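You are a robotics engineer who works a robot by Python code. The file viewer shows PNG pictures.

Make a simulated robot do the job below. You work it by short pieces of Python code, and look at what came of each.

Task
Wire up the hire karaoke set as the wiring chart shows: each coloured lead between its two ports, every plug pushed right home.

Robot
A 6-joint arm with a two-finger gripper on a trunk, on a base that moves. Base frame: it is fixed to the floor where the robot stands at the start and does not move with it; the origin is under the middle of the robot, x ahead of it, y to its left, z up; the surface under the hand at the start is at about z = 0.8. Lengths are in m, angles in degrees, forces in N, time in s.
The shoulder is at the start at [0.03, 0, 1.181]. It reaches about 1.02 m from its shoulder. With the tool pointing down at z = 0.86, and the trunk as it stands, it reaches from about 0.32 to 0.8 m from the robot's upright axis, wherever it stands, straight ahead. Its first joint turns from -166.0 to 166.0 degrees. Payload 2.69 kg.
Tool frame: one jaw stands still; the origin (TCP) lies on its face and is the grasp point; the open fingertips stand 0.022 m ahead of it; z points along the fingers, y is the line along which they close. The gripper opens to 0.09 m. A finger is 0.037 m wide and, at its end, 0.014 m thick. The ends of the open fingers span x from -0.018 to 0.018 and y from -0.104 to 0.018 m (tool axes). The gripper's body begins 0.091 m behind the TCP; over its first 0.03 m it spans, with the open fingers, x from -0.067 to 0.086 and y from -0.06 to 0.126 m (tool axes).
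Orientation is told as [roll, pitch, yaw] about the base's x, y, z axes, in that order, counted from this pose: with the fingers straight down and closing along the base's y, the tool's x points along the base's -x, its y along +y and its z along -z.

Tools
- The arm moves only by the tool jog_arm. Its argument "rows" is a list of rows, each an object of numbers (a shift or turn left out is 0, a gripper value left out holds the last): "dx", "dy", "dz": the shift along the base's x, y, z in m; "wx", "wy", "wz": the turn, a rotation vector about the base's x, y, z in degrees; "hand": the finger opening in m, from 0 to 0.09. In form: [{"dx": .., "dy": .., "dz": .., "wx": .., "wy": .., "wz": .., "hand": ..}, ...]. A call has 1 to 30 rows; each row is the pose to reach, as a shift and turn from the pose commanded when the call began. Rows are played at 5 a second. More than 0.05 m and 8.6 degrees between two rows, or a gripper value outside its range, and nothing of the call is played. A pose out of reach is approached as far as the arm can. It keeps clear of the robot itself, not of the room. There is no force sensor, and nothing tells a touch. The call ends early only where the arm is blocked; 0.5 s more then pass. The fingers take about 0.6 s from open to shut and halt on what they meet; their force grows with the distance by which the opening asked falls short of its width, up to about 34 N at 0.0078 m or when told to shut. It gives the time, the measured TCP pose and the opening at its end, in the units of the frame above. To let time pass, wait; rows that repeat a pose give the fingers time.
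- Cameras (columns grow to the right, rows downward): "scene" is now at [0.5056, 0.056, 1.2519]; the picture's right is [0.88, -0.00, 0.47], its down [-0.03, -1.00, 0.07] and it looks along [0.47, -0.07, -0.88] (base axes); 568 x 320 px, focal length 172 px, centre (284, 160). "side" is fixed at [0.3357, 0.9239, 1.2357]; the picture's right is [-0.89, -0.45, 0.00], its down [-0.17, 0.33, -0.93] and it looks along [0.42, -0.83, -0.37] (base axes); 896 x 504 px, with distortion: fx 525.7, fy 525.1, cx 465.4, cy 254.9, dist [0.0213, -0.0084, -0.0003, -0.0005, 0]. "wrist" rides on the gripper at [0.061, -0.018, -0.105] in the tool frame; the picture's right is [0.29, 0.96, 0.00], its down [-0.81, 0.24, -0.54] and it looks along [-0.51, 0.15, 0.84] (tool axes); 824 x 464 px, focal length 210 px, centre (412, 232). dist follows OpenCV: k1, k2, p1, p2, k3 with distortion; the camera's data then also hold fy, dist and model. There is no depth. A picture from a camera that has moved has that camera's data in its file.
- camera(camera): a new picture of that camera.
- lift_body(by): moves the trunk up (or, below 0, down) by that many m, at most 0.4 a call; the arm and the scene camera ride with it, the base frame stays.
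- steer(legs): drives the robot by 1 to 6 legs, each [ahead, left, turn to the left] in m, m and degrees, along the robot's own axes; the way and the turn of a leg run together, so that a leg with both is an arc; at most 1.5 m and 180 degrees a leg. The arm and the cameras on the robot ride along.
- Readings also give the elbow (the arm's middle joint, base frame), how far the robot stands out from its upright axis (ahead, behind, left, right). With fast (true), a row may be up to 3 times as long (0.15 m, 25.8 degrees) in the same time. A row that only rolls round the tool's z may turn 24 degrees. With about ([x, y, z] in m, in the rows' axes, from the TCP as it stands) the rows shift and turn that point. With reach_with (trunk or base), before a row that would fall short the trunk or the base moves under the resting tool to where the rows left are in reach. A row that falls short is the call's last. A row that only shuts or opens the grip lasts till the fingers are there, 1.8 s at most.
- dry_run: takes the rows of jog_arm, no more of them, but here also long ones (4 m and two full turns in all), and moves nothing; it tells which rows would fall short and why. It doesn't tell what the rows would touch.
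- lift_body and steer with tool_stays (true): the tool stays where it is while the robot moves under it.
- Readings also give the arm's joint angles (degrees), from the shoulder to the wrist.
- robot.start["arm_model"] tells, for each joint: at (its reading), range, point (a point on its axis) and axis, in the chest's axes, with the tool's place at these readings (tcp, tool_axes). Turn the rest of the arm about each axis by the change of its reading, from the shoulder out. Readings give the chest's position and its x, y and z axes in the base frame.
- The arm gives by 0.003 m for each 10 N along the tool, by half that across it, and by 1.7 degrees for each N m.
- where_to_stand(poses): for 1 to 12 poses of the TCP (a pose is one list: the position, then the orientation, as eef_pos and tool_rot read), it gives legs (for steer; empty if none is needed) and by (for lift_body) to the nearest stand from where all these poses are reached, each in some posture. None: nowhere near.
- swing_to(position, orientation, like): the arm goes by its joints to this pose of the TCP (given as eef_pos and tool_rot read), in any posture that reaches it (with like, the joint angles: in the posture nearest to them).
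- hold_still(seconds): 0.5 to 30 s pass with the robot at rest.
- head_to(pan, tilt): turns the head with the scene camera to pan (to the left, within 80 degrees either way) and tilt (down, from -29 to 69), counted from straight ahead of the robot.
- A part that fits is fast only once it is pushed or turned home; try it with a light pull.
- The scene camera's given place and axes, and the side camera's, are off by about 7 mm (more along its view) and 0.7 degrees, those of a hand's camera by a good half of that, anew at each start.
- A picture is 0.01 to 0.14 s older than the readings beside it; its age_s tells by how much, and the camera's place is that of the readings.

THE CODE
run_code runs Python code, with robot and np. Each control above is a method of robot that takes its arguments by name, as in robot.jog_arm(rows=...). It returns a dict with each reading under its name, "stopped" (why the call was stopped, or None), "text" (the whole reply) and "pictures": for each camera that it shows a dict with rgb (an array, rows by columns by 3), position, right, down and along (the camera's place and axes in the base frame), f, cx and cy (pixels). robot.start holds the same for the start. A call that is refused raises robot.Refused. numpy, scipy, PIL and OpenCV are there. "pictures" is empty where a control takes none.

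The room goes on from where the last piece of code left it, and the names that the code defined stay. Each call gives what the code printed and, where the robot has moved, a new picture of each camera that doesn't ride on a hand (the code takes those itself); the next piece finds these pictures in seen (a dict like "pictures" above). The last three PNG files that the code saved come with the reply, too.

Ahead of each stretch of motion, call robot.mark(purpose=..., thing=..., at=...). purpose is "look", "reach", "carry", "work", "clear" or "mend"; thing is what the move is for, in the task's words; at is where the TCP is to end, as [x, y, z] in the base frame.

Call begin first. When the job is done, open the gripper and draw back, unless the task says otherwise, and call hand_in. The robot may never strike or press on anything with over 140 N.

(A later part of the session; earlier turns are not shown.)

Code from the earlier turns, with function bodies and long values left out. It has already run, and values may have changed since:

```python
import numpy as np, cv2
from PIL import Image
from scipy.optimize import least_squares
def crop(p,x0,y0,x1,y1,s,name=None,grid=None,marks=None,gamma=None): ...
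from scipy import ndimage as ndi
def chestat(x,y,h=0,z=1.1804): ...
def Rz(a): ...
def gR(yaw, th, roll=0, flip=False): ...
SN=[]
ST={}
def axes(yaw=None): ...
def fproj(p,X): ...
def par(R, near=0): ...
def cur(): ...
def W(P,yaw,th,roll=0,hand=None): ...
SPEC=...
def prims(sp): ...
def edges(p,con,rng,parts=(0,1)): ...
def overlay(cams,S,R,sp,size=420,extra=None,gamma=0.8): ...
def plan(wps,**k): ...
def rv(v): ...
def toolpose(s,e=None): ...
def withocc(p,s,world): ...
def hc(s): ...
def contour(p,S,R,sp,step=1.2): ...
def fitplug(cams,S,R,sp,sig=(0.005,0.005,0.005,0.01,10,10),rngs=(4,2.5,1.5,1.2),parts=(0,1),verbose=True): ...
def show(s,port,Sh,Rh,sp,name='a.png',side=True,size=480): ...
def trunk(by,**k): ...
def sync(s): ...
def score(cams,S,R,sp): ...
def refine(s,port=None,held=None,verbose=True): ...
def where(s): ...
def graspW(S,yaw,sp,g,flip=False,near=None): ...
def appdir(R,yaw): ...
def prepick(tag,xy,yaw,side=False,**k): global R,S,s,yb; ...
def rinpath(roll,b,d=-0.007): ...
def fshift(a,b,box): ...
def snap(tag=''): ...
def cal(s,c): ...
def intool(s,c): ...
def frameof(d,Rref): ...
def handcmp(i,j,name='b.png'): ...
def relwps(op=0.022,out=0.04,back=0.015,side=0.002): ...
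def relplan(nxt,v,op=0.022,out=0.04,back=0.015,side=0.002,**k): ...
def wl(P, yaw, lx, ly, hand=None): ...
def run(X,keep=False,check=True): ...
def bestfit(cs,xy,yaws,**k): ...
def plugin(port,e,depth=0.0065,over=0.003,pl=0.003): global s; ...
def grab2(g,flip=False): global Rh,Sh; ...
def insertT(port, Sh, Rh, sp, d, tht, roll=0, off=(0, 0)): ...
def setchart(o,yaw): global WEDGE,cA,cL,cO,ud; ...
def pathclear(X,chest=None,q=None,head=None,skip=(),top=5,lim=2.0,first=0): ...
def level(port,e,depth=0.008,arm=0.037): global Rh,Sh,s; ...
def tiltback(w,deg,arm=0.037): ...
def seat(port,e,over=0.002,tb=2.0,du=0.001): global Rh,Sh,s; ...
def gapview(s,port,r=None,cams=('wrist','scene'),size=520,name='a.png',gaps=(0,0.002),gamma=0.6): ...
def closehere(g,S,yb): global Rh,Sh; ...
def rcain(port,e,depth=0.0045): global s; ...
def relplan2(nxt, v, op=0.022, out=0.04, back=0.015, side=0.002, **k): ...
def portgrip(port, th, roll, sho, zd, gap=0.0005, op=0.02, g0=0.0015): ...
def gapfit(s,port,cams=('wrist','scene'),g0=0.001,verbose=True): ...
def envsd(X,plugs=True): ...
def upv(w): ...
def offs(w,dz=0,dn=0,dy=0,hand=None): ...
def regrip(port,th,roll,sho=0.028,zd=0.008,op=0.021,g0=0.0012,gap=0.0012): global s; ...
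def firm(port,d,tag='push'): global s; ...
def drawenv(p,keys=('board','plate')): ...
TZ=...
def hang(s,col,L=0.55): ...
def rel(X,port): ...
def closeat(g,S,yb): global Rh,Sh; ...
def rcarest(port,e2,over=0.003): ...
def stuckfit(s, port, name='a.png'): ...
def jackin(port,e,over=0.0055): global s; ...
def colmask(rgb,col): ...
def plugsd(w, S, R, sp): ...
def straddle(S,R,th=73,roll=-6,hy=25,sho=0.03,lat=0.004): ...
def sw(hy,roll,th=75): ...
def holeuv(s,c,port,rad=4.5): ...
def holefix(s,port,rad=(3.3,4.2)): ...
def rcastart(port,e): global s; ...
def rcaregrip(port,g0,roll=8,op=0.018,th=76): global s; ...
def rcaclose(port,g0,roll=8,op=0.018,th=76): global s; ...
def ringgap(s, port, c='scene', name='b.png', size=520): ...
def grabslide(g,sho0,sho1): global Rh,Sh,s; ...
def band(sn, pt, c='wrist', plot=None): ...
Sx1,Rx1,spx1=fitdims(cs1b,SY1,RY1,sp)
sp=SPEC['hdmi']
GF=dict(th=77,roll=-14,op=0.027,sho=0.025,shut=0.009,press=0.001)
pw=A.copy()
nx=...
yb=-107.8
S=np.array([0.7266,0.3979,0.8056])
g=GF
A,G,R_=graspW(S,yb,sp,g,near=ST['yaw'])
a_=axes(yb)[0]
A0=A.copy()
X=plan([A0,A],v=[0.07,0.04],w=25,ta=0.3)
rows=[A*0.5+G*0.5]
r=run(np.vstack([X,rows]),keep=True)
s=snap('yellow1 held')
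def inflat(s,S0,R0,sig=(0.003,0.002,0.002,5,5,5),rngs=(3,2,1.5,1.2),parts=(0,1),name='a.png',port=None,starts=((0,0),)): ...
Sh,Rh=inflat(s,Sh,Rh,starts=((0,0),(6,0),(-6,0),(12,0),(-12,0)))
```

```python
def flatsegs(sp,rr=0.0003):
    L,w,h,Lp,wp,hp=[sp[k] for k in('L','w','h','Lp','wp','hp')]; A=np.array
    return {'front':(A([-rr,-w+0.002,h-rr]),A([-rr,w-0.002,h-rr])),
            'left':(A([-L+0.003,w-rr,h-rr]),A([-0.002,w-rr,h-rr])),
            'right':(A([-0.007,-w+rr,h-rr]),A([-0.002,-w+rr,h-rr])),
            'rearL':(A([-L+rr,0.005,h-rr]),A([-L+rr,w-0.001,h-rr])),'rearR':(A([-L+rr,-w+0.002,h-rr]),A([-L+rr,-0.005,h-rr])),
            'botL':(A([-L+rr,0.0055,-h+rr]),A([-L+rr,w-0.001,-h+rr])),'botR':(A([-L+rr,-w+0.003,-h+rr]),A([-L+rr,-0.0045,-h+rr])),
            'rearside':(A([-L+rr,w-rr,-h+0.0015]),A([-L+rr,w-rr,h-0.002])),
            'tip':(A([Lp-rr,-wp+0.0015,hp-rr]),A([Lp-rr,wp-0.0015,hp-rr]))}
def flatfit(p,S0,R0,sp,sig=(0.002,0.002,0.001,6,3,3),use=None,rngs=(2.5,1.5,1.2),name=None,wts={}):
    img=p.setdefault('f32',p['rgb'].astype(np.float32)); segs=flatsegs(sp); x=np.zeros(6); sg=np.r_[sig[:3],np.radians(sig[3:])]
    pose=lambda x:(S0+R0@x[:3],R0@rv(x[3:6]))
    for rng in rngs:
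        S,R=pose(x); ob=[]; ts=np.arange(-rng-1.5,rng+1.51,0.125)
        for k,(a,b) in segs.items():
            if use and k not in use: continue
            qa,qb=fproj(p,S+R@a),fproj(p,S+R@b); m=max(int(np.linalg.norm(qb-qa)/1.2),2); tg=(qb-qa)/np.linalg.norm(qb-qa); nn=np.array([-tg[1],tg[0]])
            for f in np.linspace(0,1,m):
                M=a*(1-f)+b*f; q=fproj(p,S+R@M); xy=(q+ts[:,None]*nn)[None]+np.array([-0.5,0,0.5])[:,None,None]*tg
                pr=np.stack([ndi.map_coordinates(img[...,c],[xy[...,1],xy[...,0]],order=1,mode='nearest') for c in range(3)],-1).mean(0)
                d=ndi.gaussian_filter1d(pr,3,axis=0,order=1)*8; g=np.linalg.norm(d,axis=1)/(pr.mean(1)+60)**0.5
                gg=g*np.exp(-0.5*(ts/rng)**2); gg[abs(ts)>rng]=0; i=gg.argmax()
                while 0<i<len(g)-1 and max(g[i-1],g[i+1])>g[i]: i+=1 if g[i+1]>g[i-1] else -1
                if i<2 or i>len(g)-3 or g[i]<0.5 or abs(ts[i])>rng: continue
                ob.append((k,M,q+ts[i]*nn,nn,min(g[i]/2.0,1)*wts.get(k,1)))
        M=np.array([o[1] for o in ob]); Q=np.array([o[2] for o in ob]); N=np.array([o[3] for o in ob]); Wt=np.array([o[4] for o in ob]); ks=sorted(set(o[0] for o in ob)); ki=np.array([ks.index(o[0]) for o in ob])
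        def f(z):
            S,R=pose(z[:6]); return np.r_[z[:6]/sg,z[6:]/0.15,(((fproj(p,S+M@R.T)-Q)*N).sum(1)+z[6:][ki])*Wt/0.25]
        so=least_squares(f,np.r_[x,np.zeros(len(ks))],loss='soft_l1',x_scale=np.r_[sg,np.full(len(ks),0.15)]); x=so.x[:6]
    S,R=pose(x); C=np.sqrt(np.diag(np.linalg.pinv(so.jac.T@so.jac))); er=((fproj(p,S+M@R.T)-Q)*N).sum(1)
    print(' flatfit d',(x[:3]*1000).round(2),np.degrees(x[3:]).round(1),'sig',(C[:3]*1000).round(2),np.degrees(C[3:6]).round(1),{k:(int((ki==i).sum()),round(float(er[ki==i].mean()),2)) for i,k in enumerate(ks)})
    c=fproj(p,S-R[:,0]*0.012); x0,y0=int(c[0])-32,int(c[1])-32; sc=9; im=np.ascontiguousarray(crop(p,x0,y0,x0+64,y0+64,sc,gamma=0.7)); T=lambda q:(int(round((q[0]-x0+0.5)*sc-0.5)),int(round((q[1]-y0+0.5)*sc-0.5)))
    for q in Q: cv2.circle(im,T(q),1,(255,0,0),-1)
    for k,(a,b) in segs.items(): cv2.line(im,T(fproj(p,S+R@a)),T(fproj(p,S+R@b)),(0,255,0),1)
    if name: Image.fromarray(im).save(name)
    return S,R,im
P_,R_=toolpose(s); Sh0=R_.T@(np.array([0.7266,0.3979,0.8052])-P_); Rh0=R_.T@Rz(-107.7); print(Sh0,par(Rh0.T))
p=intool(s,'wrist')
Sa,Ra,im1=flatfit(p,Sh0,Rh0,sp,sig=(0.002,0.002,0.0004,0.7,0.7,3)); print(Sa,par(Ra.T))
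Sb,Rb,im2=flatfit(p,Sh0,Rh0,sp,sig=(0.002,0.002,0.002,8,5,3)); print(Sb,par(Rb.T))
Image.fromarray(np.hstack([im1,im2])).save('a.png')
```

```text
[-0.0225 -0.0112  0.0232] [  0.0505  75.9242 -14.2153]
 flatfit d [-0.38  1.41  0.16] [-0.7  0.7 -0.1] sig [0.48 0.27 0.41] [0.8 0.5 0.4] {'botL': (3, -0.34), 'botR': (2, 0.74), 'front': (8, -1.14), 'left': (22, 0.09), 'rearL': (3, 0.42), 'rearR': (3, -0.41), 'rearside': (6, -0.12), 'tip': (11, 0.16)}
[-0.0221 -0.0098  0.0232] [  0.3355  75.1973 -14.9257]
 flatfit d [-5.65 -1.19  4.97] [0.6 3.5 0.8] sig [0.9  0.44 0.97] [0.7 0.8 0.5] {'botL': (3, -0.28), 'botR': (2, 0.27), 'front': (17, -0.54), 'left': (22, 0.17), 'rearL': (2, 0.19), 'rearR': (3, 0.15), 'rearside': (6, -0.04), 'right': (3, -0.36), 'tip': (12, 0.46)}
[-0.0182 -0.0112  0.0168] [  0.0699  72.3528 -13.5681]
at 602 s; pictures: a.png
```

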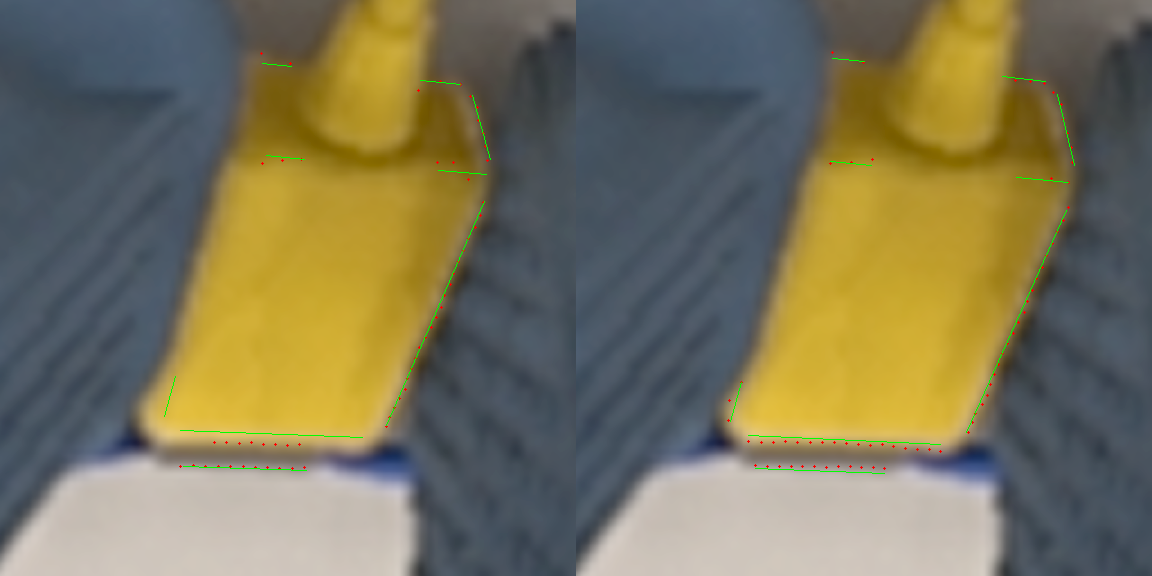

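```python
views=[]
for i,sn in enumerate(SN):
    if i<185: continue
    for c in('wrist','scene'):
        p=cal(sn,c); uv=fproj(p,np.array([Sx1,Sx1-Rx1[:,0]*0.032,Sx1+Rx1[:,0]*0.009])); H,W_=p['rgb'].shape[:2]; d=np.linalg.norm(Sx1-p['position'])
        if (uv>6).all() and (uv[:,0]<W_-6).all() and (uv[:,1]<H-6).all() and (Sx1-p['position'])@p['R'][:,2]>0.03: views.append((i,c,sn.get('tag'),round(d,3),round(np.linalg.norm(uv[0]-uv[1]),1)))
print(views)
ims=[]
for i,c,t,d,px in views:
    p=cal(SN[i],c); uv=fproj(p,Sx1-Rx1[:,0]*0.012); h=max(px*0.9,20); ims.append(cv2.resize(crop(p,uv[0]-h,uv[1]-h,uv[0]+h,uv[1]+h,300/(2*h)),(300,300)))
ims+= [np.zeros((300,300,3),np.uint8)]*(-len(ims)%5)
Image.fromarray(np.vstack([np.hstack(ims[k:k+5]) for k in range(0,len(ims),5)])).save('a.png')
```

```text
[(185, 'wrist', 'OUTR pre', np.float64(0.289), np.float64(33.5)), (186, 'wrist', 'OUTR in', np.float64(0.294), np.float64(33.8)), (187, 'wrist', 'OUTR level', np.float64(0.297), np.float64(33.9)), (188, 'wrist', 'OUTR astride', np.float64(0.283), np.float64(38.8)), (189, 'wrist', 'OUTR regrip', np.float64(0.287), np.float64(37.9)), (192, 'wrist', 'white1 pre', np.float64(0.155), np.float64(49.8)), (192, 'scene', 'white1 pre', np.float64(0.189), np.float64(34.8)), (193, 'wrist', 'white1 held', np.float64(0.131), np.float64(59.2)), (194, 'scene', 'MUSL pre', np.float64(0.15), np.float64(57.2)), (195, 'scene', 'MUSL in', np.float64(0.159), np.float64(55.7)), (196, 'scene', 'MUSL level', np.float64(0.163), np.float64(54.8)), (197, 'scene', 'MUSL astride', np.float64(0.16), np.float64(58.4)), (198, 'scene', 'MUSL regrip', np.float64(0.158), np.float64(60.9)), (199, 'scene', 'MUSL push', np.float64(0.164), np.float64(61.3)), (200, 'scene', 'MUSL pull', np.float64(0.163), np.float64(62.6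)), (201, 'scene', 'white2 pre', np.float64(0.186), np.float64(39.8)), (202, 'scene', 'white2 held', np.float64(0.157), np.float64(50.9)), (203, 'wrist', 'OUTL pre', np.float64(0.267), np.float64(37.9)), (211, 'wrist', 'yellow1 pre', np.float64(0.249), np.float64(21.8)), (211, 'scene', 'yellow1 pre', np.float64(0.182), np.float64(35.2)), (212, 'wrist', 'yellow1 held', np.float64(0.21), np.float64(24.9)), (212, 'scene', 'yellow1 held', np.float64(0.14), np.float64(47.4))]
at 602 s; pictures: a.png
```

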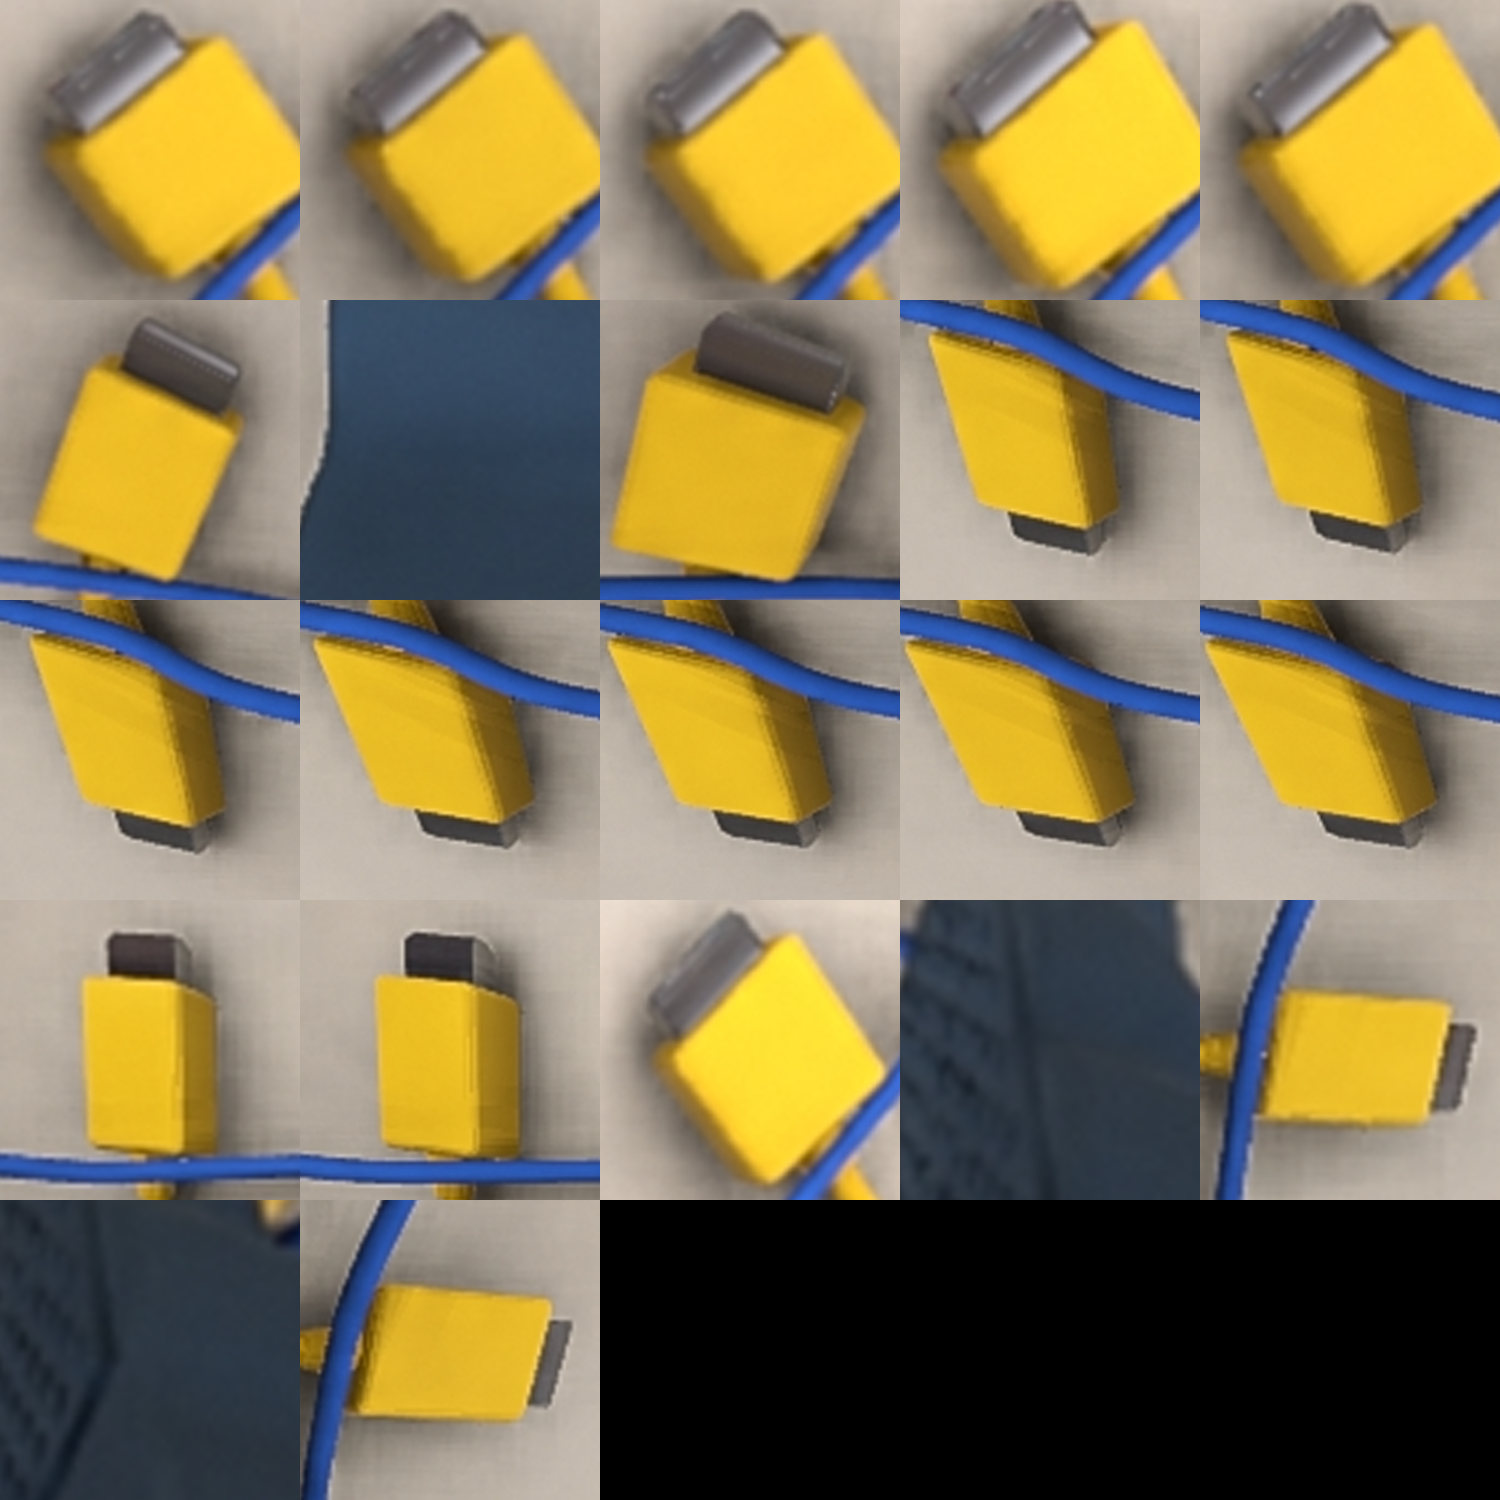

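```python
_prims0=prims if '_prims0' not in globals() else _prims0
def prims(sp):
    if 'rr' not in sp: return _prims0(sp)
    boot=_prims0(sp)[2]; a=np.linspace(0,np.pi/2,7)
    def rrect(t,w,h,r): return np.array([[t,sy*(w-r+r*np.cos(x)),sz*(h-r+r*np.sin(x))] for sy in(-1,1) for sz in(-1,1) for x in a])
    w,h,r,c=sp['w'],sp['h'],sp['rr'],sp.get('ch',0.0008); wp,hp=sp['wp'],sp['hp']
    return np.vstack([rrect(0,w,h,r),rrect(-sp['L'],w,h,r)]),np.vstack([rrect(0,wp,hp,0.0004),rrect(sp['Lp']-c*1.5,wp,hp,0.0004),rrect(sp['Lp'],wp-c,hp-c,0.0004)]),boot
def fitshape(cams,S,R,sp,ks=('L','w','h','rr','Lp','wp','hp','ch'),its=(2.5,2,1.5,1.2),mask=None):
    sp=dict(sp); nk=len(ks); x=np.zeros(6+nk+3*len(cams)+2); sp0=dict(sp); S0,R0=S.copy(),R.copy()
    def un(x):
        q=dict(sp0)
        for k,v in zip(ks,x[6:6+nk]): q[k]=sp0[k]+v*1e-3
        return S0+x[:3]*1e-3,R0@rv(np.radians(x[3:6])),q
    for rng in its:
        S,R,q=un(x); E=[]
        for ci,p in enumerate(cams):
            d=x[6+nk+3*ci:9+nk+3*ci]*1e-3; e=edges(p,contour(p,S+d,R,q)[0],rng)
            if mask: e=[z for z in e if mask(p,z)]
            E.append([np.array(z) for z in zip(*e)])
        def f(x):
            S,R,q=un(x); pr=prims(q); r=[x[:3]/3,x[3:6]/np.array([0.7,0.7,5]),x[6:6+nk]/1.0,x[6+nk:-2]/0.6,x[-2:]/0.15,[(S[2]-q['h']-TZ)/0.0005]]
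            for ci,(p,e) in enumerate(zip(cams,E)):
                d=x[6+nk+3*ci:9+nk+3*ci]*1e-3
                for j in(0,1):
                    m=e[0]==j
                    if m.any():
                        uv=fproj(p,S+d+pr[j]@R.T); r.append(((e[3][m]@uv.T).max(1)-(e[2][m]*e[3][m]).sum(1)+x[-2+j])*e[4][m]/0.3)
            return np.concatenate(r)
        so=least_squares(f,x,loss='soft_l1',diff_step=None,x_scale=1.0); x=so.x
    S,R,q=un(x); C=np.sqrt(np.diag(np.linalg.pinv(so.jac.T@so.jac)))
    print({k:(round(q[k]*1000,2),round(c,2)) for k,c in zip(ks,C[6:])},S.round(4),np.round(x[3:6],1),'bias',x[-2:].round(2),'res %.2f'%(np.median(abs(so.fun))*0.3))
    return S,R,q,[x[6+nk+3*ci:9+nk+3*ci]*1e-3 for ci in range(len(cams))]
def noblue(p,z):
    q=z[2]; pr=p['rgb'][int(round(q[1]))-2:int(round(q[1]))+3,int(round(q[0]))-2:int(round(q[0]))+3].astype(int); return not ((pr[...,2]-pr[...,0])>25).any()
sel=[(185,'wrist'),(188,'wrist'),(192,'wrist'),(193,'wrist'),(194,'scene'),(199,'scene'),(201,'scene'),(202,'scene'),(203,'wrist'),(211,'scene'),(212,'scene')]
cams=[withocc(cal(SN[i],c),SN[i],True) for i,c in sel]
spr=dict(sp,w=0.0103,h=0.0056,rr=0.002,ch=0.0008,L=0.031)
Sq,Rq,spq,ds=fitshape(cams,Sx1,Rx1,spr,mask=noblue); print((np.array(ds)*1000).round(1))
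ims=[overlay([p],Sq+d,Rq,spq,380) for p,d in zip(cams,ds)]+[np.zeros((380,380,3),np.uint8)]
Image.fromarray(np.vstack([np.hstack(ims[k:k+4]) for k in range(0,12,4)])).save('a.png')
```

```text
{'L': (np.float64(29.45), np.float64(0.16)), 'w': (np.float64(9.61), np.float64(0.07)), 'h': (np.float64(5.68), np.float64(0.13)), 'rr': (np.float64(1.38), np.float64(0.23)), 'Lp': (np.float64(9.82), np.float64(0.11)), 'wp': (np.float64(6.99), np.float64(0.05)), 'hp': (np.float64(2.15), np.float64(0.07)), 'ch': (np.float64(0.8), np.float64(0.07))} [0.7623 0.341  0.8059] [ 0.4  0.  -0.1] bias [0.27 0.15] res 0.12
[[ 0.1  0.1  1. ]
 [ 0.3 -0.4  2. ]
 [ 1.5  1.4 -0.9]
 [ 0.5 -0.1  0.9]
 [-1.3 -0.1 -0.7]
 [-1.2 -0.  -1. ]
 [ 0.5  0.2  0.4]
 [-0.1  0.6  0.7]
 [ 0.7  0.1  0.9]
 [-1.9 -4.8 -5.9]
 [-0.6 -0.2 -1. ]]
at 602 s; pictures: a.png
```

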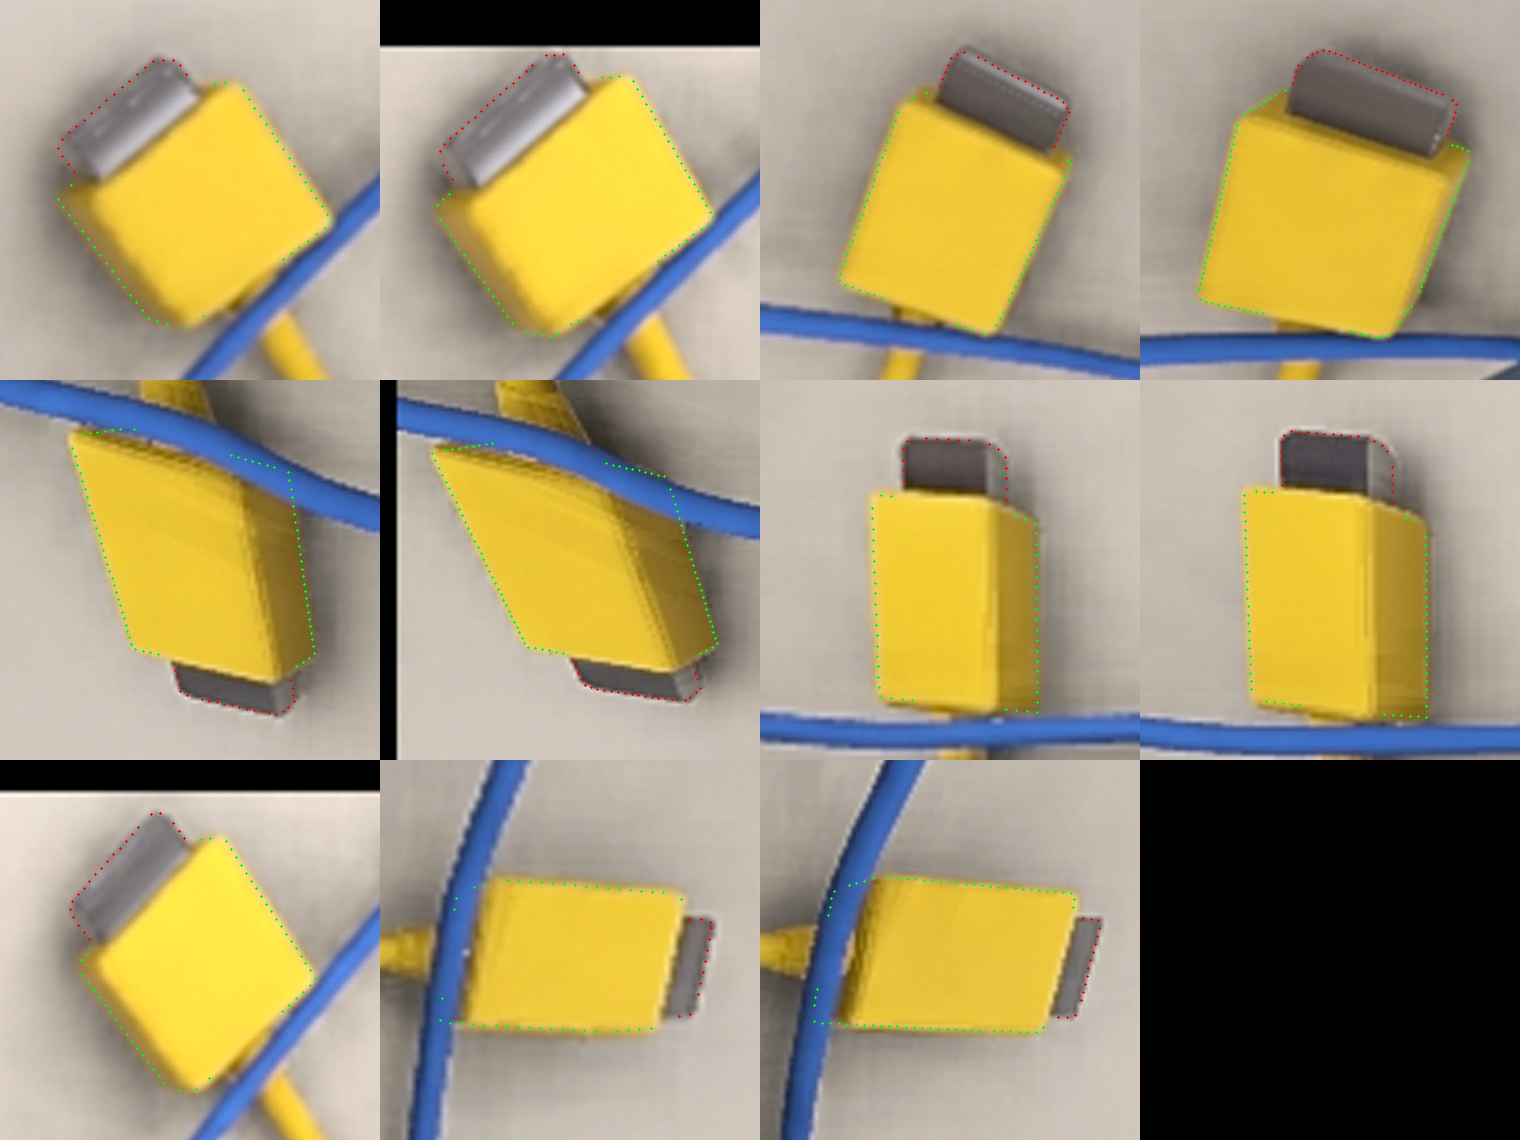

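```python
SPEC['hdmi'].update(L=0.0297,w=0.0098,h=0.0058,rr=0.0015,Lp=0.0099,wp=0.007,hp=0.0022,ch=0.0008); sp=SPEC['hdmi']
def flatsegs(sp,b=0.0001):
    L,w,h,Lp,wp,hp,rr,ch=[sp[k] for k in('L','w','h','Lp','wp','hp','rr','ch')]; A=np.array
    return {'front':(A([b,-w+0.002,h+b]),A([b,w-0.002,h+b])),
            'left':(A([-L+0.002,w+b-0.05*rr,h-0.7*rr]),A([-0.002,w+b-0.05*rr,h-0.7*rr])),
            'right':(A([-0.005,-w-b,h-rr]),A([-0.0015,-w-b,h-rr])),
            'rearL':(A([-L,0.004,h]),A([-L,w-0.002,h])),'rearR':(A([-L,-w+0.002,h]),A([-L,-0.004,h])),
            'botL':(A([-L,0.0055,-h]),A([-L,w-0.0015,-h])),'botR':(A([-L,-w+0.003,-h]),A([-L,-0.0045,-h])),
            'rearside':(A([-L,w+b,-h+0.002]),A([-L,w+b,h-0.002])),
            'tip':(A([Lp,-wp+0.0018,hp-ch]),A([Lp,wp-0.0018,hp-ch]))}
Sh0=R_.T@(np.array([0.7266,0.3979+0.0008,0.8058])-P_)
Sa,Ra,im1=flatfit(p,Sh0,Rh0,sp,sig=(0.002,0.002,0.0004,0.7,0.7,3),rngs=(3,2,1.5,1.2)); print(Sa,par(Ra.T))
Sb,Rb,im2=flatfit(p,Sh0,Rh0,sp,sig=(0.002,0.002,0.002,8,5,3),rngs=(3,2,1.5,1.2)); print(Sb,par(Rb.T))
Image.fromarray(np.hstack([im1,im2])).save('a.png')
ps=intool(s,'scene'); ims=[]
for S_,R2_ in ((Sa,Ra),(Sb,Rb)):
    im=np.ascontiguousarray(crop(ps,330,160,390,220,9,gamma=0.7))
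    for pr in prims(sp)[:2]:
        uv=fproj(ps,S_+pr@R2_.T); hl=cv2.convexHull(((uv-[330,160]+0.5)*9-0.5).round().astype(np.int32)); cv2.polylines(im,[hl],True,(0,255,0),1)
    ims.append(im)
Image.fromarray(np.hstack(ims)).save('b.png')
```

```text
flatfit d [ 8.61  0.01 -0.05] [0.  0.  0.2] sig [1.97 2.   0.4 ] [0.7 0.7 3. ] {'front': (2, -0.01), 'tip': (2, 0.24)}
[-0.0302 -0.0113  0.0245] [ -0.1011  75.896  -14.2094]
 flatfit d [ 8.36  0.04 -1.54] [0.7 1.4 0.1] sig [2.72 2.   2.82] [7.9 5.3 3. ] {'front': (2, -0.06), 'tip': (2, 0.25)}
[-0.0296 -0.0117  0.0258] [  0.256   74.4437 -13.5466]
at 602 s; pictures: a.png, b.png
```

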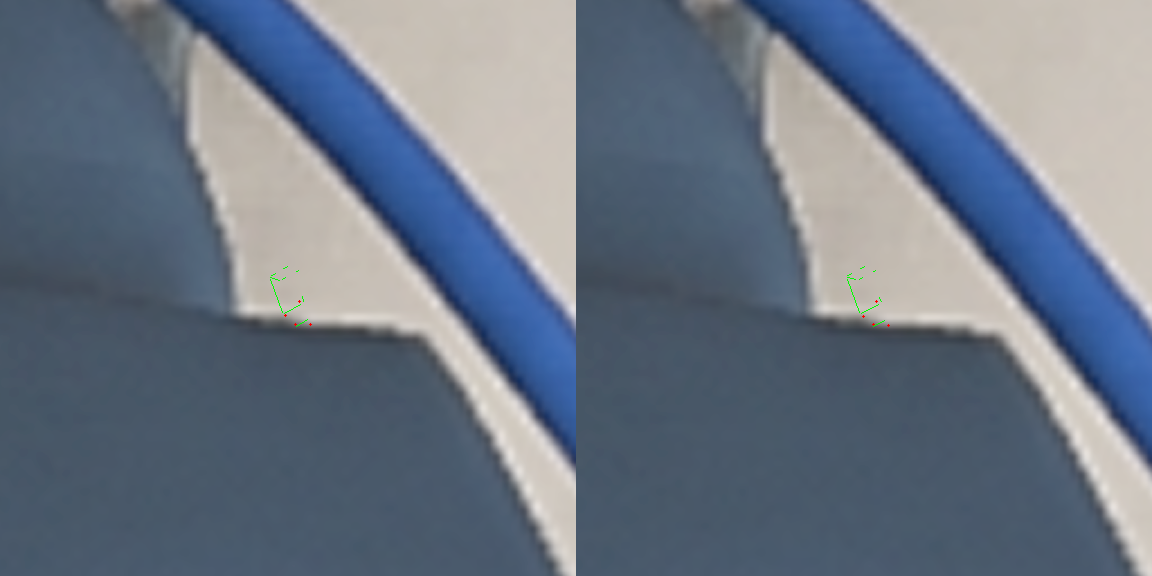

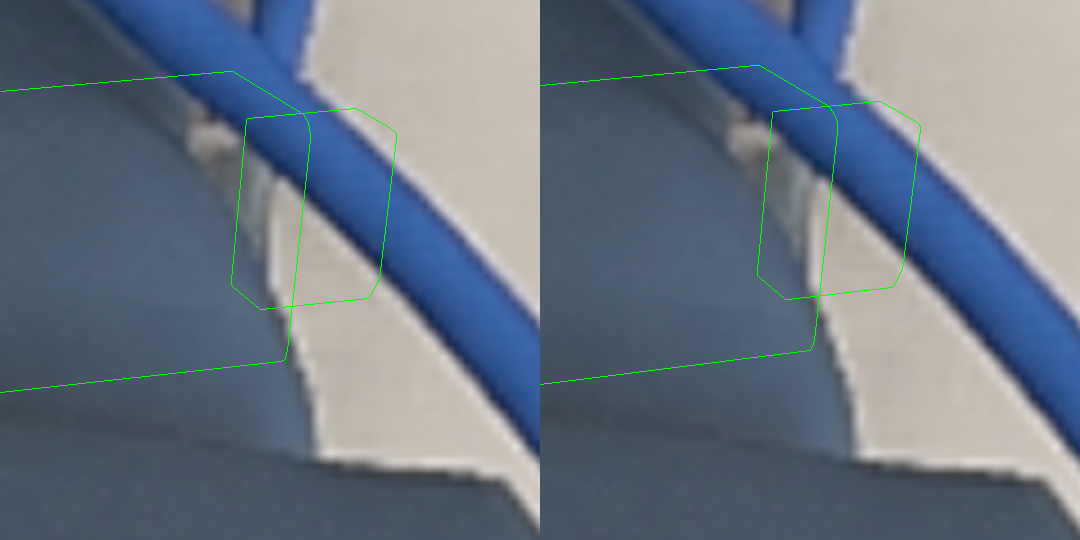

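```python
P_,R_=toolpose(s); p=intool(s,'wrist'); Sh0=R_.T@(np.array([0.7266,0.3979+0.0008,0.8058])-P_)
Sa,Ra,im1=flatfit(p,Sh0,Rh0,sp,sig=(0.002,0.002,0.0004,0.7,0.7,3),rngs=(3,2,1.5,1.2)); print(Sa,par(Ra.T))
Sb,Rb,im2=flatfit(p,Sh0,Rh0,sp,sig=(0.002,0.002,0.002,8,5,3),rngs=(3,2,1.5,1.2)); print(Sb,par(Rb.T))
Image.fromarray(np.hstack([im1,im2])).save('a.png')
def scenecheck(s,poses,name='b.png',box=(330,160,390,220)):
    ps=intool(s,'scene'); ims=[]
    for S_,R2_ in poses:
        im=np.ascontiguousarray(crop(ps,*box,9,gamma=0.7))
        for pr in prims(sp)[:2]:
            uv=fproj(ps,S_+pr@R2_.T); hl=cv2.convexHull(((uv-box[:2]+0.5)*9-0.5).round().astype(np.int32)); cv2.polylines(im,[hl],True,(0,255,0),1)
        ims.append(im)
    if name: Image.fromarray(np.hstack(ims)).save(name)
    return np.hstack(ims)
_=scenecheck(s,((Sa,Ra),(Sb,Rb)))
```

```text
flatfit d [-1.09  0.93  0.07] [-0.1 -0.1 -0.7] sig [0.42 0.23 0.37] [0.5 0.5 0.4] {'botL': (3, 0.09), 'botR': (2, -0.07), 'front': (17, -0.69), 'left': (22, 0.23), 'rearL': (1, 0.32), 'rearR': (3, 0.36), 'rearside': (6, -0.15), 'right': (2, -0.44), 'tip': (10, 0.25)}
[-0.0208 -0.0104  0.0222] [  0.7623  76.0588 -14.2777]
 flatfit d [-1.18  0.89  0.25] [-0.2 -0.5 -0.8] sig [0.87 0.43 0.91] [0.8 0.9 0.6] {'botL': (3, 0.06), 'botR': (2, -0.2), 'front': (17, -0.6), 'left': (22, 0.18), 'rearL': (1, 0.13), 'rearR': (4, 0.47), 'rearside': (6, -0.14), 'right': (2, -0.42), 'tip': (10, 0.42)}
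[-0.0207 -0.0104  0.022 ] [  0.7719  76.3943 -14.3813]
at 602 s; pictures: a.png, b.png
```

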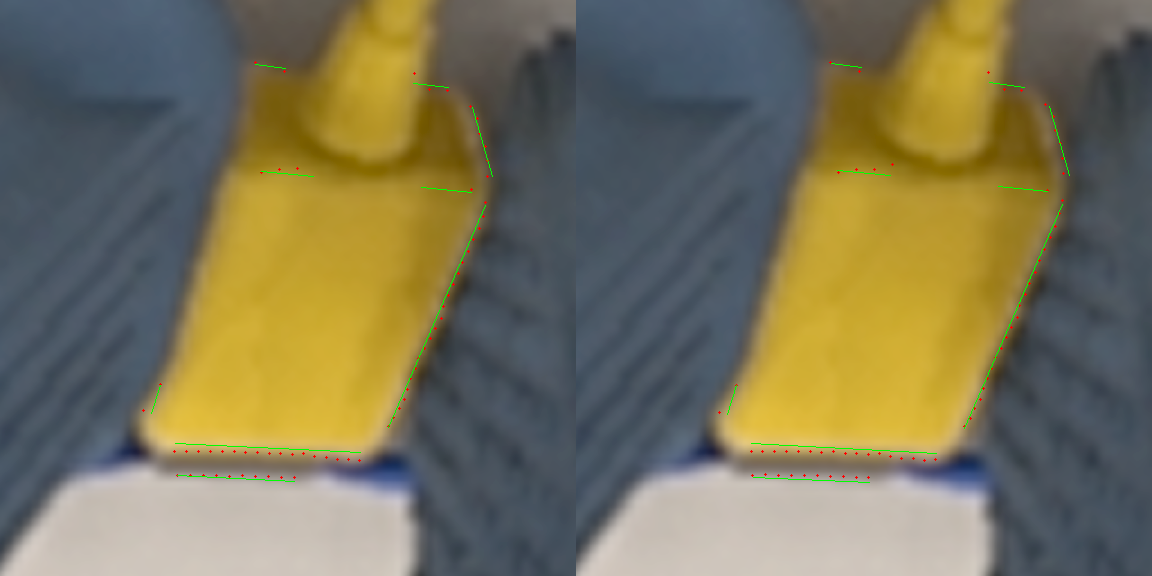

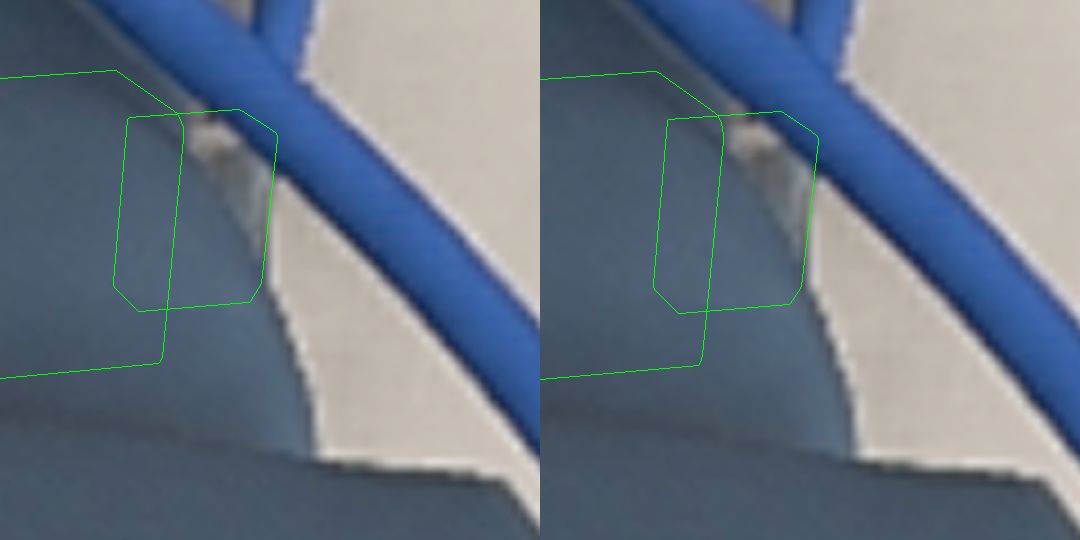

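```python
Sh,Rh=Sa,Ra; iY=len(SN)-1
sync(s); c=cur()[0]
w1=c.copy(); w1[:3]+=-axes(yb)[0]*0.02+[0,0,0.008]
w2=c.copy(); w2[:3]+=[0.008,0.07,0.022]; w2[3]+=3
w3=W([0.715,0.575,0.92],-92,76,-6)
X=plan([w1,w2,w3],v=[0.06,0.12,0.15],w=35); ok=pathclear(X,first=2)
if ok:
    robot.mark(purpose='carry',thing='first plug of the yellow lead, out from under the blue lead',at=[float(v) for v in w3[:3]])
    run(X); s=snap('yellow1 lifted'); print(s['r']['width'])
    Sh,Rh,im=flatfit(intool(s,'wrist'),Sh,Rh,sp,sig=(0.002,0.001,0.002,8,5,3),rngs=(3,2,1.5,1.2)); print(Sh,par(Rh.T))
    Image.fromarray(np.hstack([im,cv2.resize(scenecheck(s,((Sh,Rh),),None),(576,576))])).save('a.png'); Image.fromarray(s['wrist']['rgb']).save('c.png')
```

```text
rows 11 ok True qmin [-38.  35.  83. -28.  46. 137.] qmax [-26.  37. 102. -16.  66. 155.] step [2. 1. 3. 2. 3. 4.] end [-38.  36.  83. -16.  66. 137.] err 0.0
 clear [(8.5, 'fix', 'table', 2), (9.1, 'mov', 'table', 2), (96.3, 'body', 'table', 2), (100.5, 'cam', 'table', 2), (108.9, 'head', 'table', 2)]
t 604.4 P [0.7149, 0.5736, 0.9205] err(n,l,u) mm [ 0.  -1.4  0.5] ang err [-0.1  0.   0.3] w 0.0183 q [-38.  35.  84. -16.  66. 137.] chest z 0.9892
0.0183
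 flatfit d [ 1.94 -0.55 -0.51] [-3.6 -3.3 -2.7] sig [0.64 0.32 0.57] [0.9 0.7 0.6] {'botL': (2, 0.01), 'botR': (2, -0.1), 'front': (16, 0.08), 'left': (22, 0.63), 'rearL': (1, 0.85), 'rearR': (4, 0.31), 'rearside': (6, -0.37), 'right': (2, -0.26)}
[-0.0226 -0.0111  0.023 ] [  2.5483  79.3455 -17.9226]
at 604 s; pictures: scene, side, a.png, c.png
```

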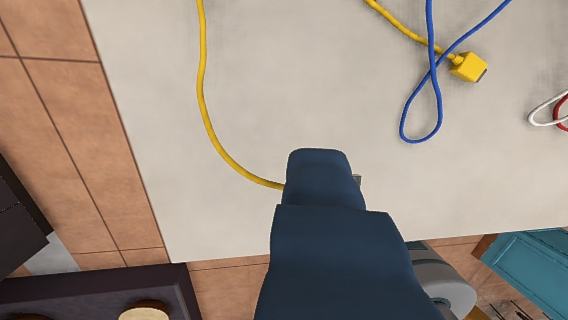

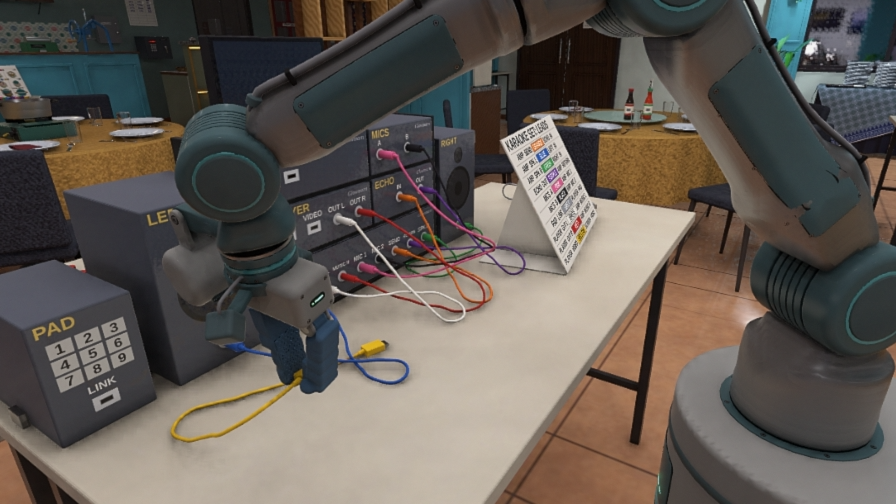

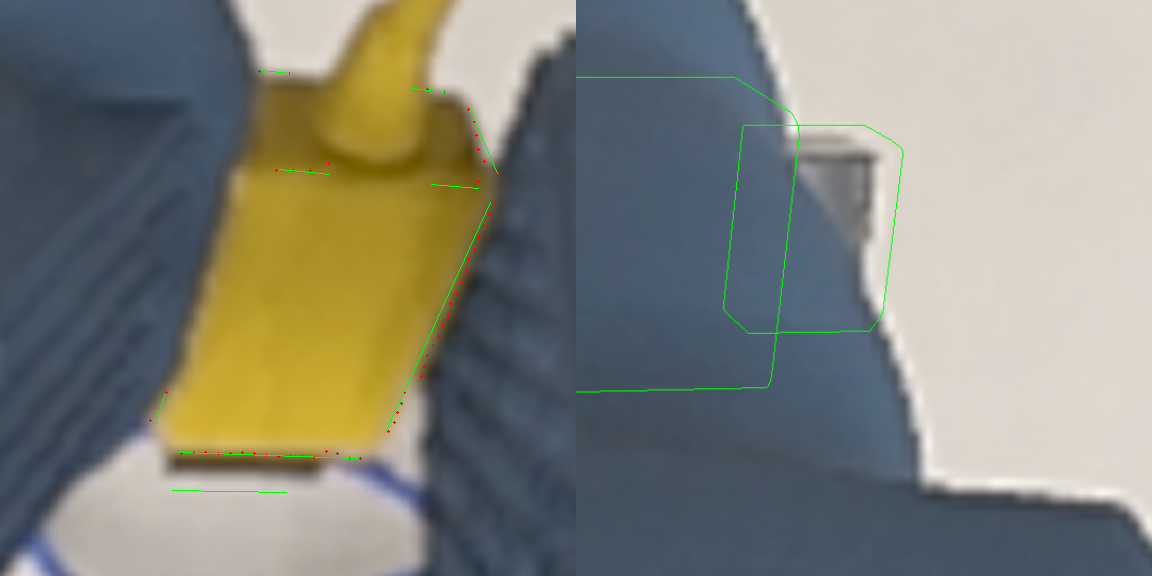

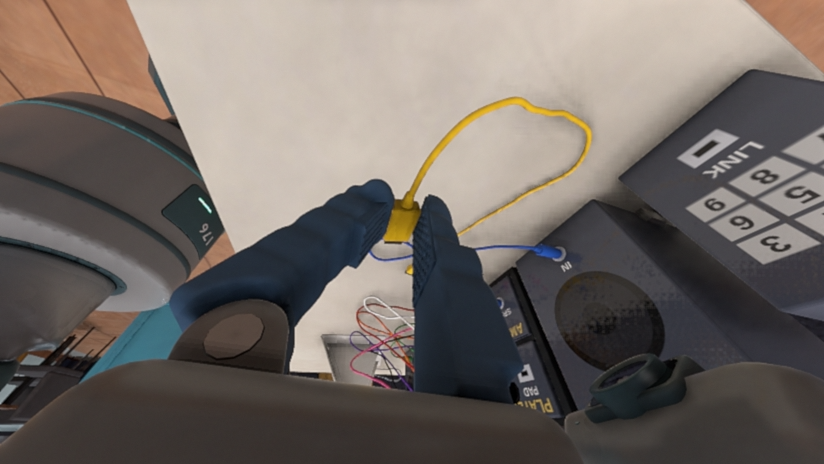

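```python
Sh,Rh=Sa,Ra
ch=chestat(0.178,0.2577,-0.3,1.179); c=cur()[0]; c2=c.copy(); c2[2]+=0.19
c0=ST['cmd']; ST['cmd']=(c2[:3],gR(*c2[3:6]))
wps=[W([0.68,0.635,1.21],-80,66,2),W([0.645,0.615,1.31],-75,60,6),W([0.605,0.545,1.395],-72,56,8)]
X=plan(wps,v=[0.15,0.10,0.10],w=25); ST['cmd']=c0
print(pathclear(X,chest=ch))
for w in wps:
    Rw=gR(*w[3:6]); b=w[:3]+Rw@(Sh-Rh[:,0]*0.04); print(b.round(3),np.linalg.norm(b-[0.777,0.378,0.806]).round(3))
```

```text
rows 18 ok False qmin [-48.  24.  58. -28.  66. 110.] qmax [-38.  39.  84. -16. 114. 137.] step [2. 2. 5. 1. 7. 3.] end [-48.  24.  64. -28. 114. 110.] err 0.0
 clear [(223.9, 'head', 'spkL', 0), (228.3, 'fix', 'spkL', 0), (236.4, 'head', 'mon', 0), (253.9, 'mov', 'spkL', 0), (255.7, 'fix', 'pad', 0)]
False
[0.668 0.644 1.191] 0.481
[0.631 0.621 1.291] 0.562
[0.591 0.549 1.376] 0.623
at 604 s; pictures: none, as the robot has not moved
```

```python
for dz in (0.19,0.23):
    ch=chestat(0.178,0.2577,-0.3,0.989+dz); c2=c.copy(); c2[2]+=dz
    c0=ST['cmd']; ST['cmd']=(c2[:3],gR(*c2[3:6]))
    wps=[W([0.68,0.635,1.22],-80,68,-4),W([0.645,0.615,1.31],-72,62,-4),W([0.612,0.545,1.385],-66,56,-3)]
    X=plan(wps,v=[0.15,0.10,0.10],w=25); ST['cmd']=c0
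    print(pathclear(X,chest=ch))
```

```text
rows 17 ok True qmin [-50.  17.  68. -32.  66. 114.] qmax [-38.  36.  84. -16. 100. 137.] step [2. 2. 4. 1. 5. 2.] end [-50.  17.  75. -32. 100. 114.] err 0.0
 clear [(224.5, 'head', 'spkL', 0), (228.2, 'fix', 'spkL', 0), (236.7, 'head', 'mon', 0), (253.9, 'mov', 'spkL', 0), (255.8, 'fix', 'pad', 0)]
True
rows 16 ok True qmin [-50.  17.  73. -32.  66. 118.] qmax [-38.  36.  84. -16.  95. 137.] step [3. 2. 3. 1. 5. 2.] end [-50.  17.  82. -32.  95. 118.] err 0.0
 clear [(237.8, 'head', 'mon', 0), (240.0, 'fix', 'spkL', 0), (250.9, 'head', 'spkL', 0), (266.1, 'mov', 'spkL', 0), (272.1, 'fix', 'stack', 0)]
True
at 604 s; pictures: none, as the robot has not moved
```

```python
robot.mark(purpose='carry',thing='yellow lead, lifted clear of the blue lead',at=[0.612,0.545,1.385])
trunk(0.19); X=plan(wps,v=[0.15,0.09,0.09],w=25)
if pathclear(X): run(X)
s=snap('yellow hang'); print(s['r']['width']); handcmp(iY,len(SN)-1); crop(cal(s,'side'),200,150,560,480,3,'a.png',grid=50); Image.fromarray(s['wrist']['rgb']).save('c.png')
```

```text
t 607.2 P [0.7153, 0.5746, 1.1098] rot [6.0, -14.0, -93.5] w 0.0183 q [-37.8, 35.1, 0.0, 83.7, -15.8, 66.6, 137.4] base [0.1759, 0.2566, -0.3] chest z 1.1784 stopped None
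rows 19 ok True qmin [-50.  16.  68. -32.  67. 114.] qmax [-38.  35.  84. -16. 100. 137.] step [2. 2. 4. 1. 5. 2.] end [-50.  16.  76. -32. 100. 114.] err 0.0
 clear [(223.7, 'head', 'spkL', 0), (227.5, 'fix', 'spkL', 0), (236.9, 'head', 'mon', 0), (253.2, 'mov', 'spkL', 0), (254.8, 'fix', 'pad', 0)]
t 612.5 P [0.6129, 0.5438, 1.387] err(n,l,u) mm [ 1.  -1.1  2. ] ang err [ 0.1  0.  -0.1] w 0.0183 q [-50.  16.  76. -32. 100. 114.] chest z 1.1783
0.0183
at 614 s; pictures: scene, side, b.png, a.png, c.png
```

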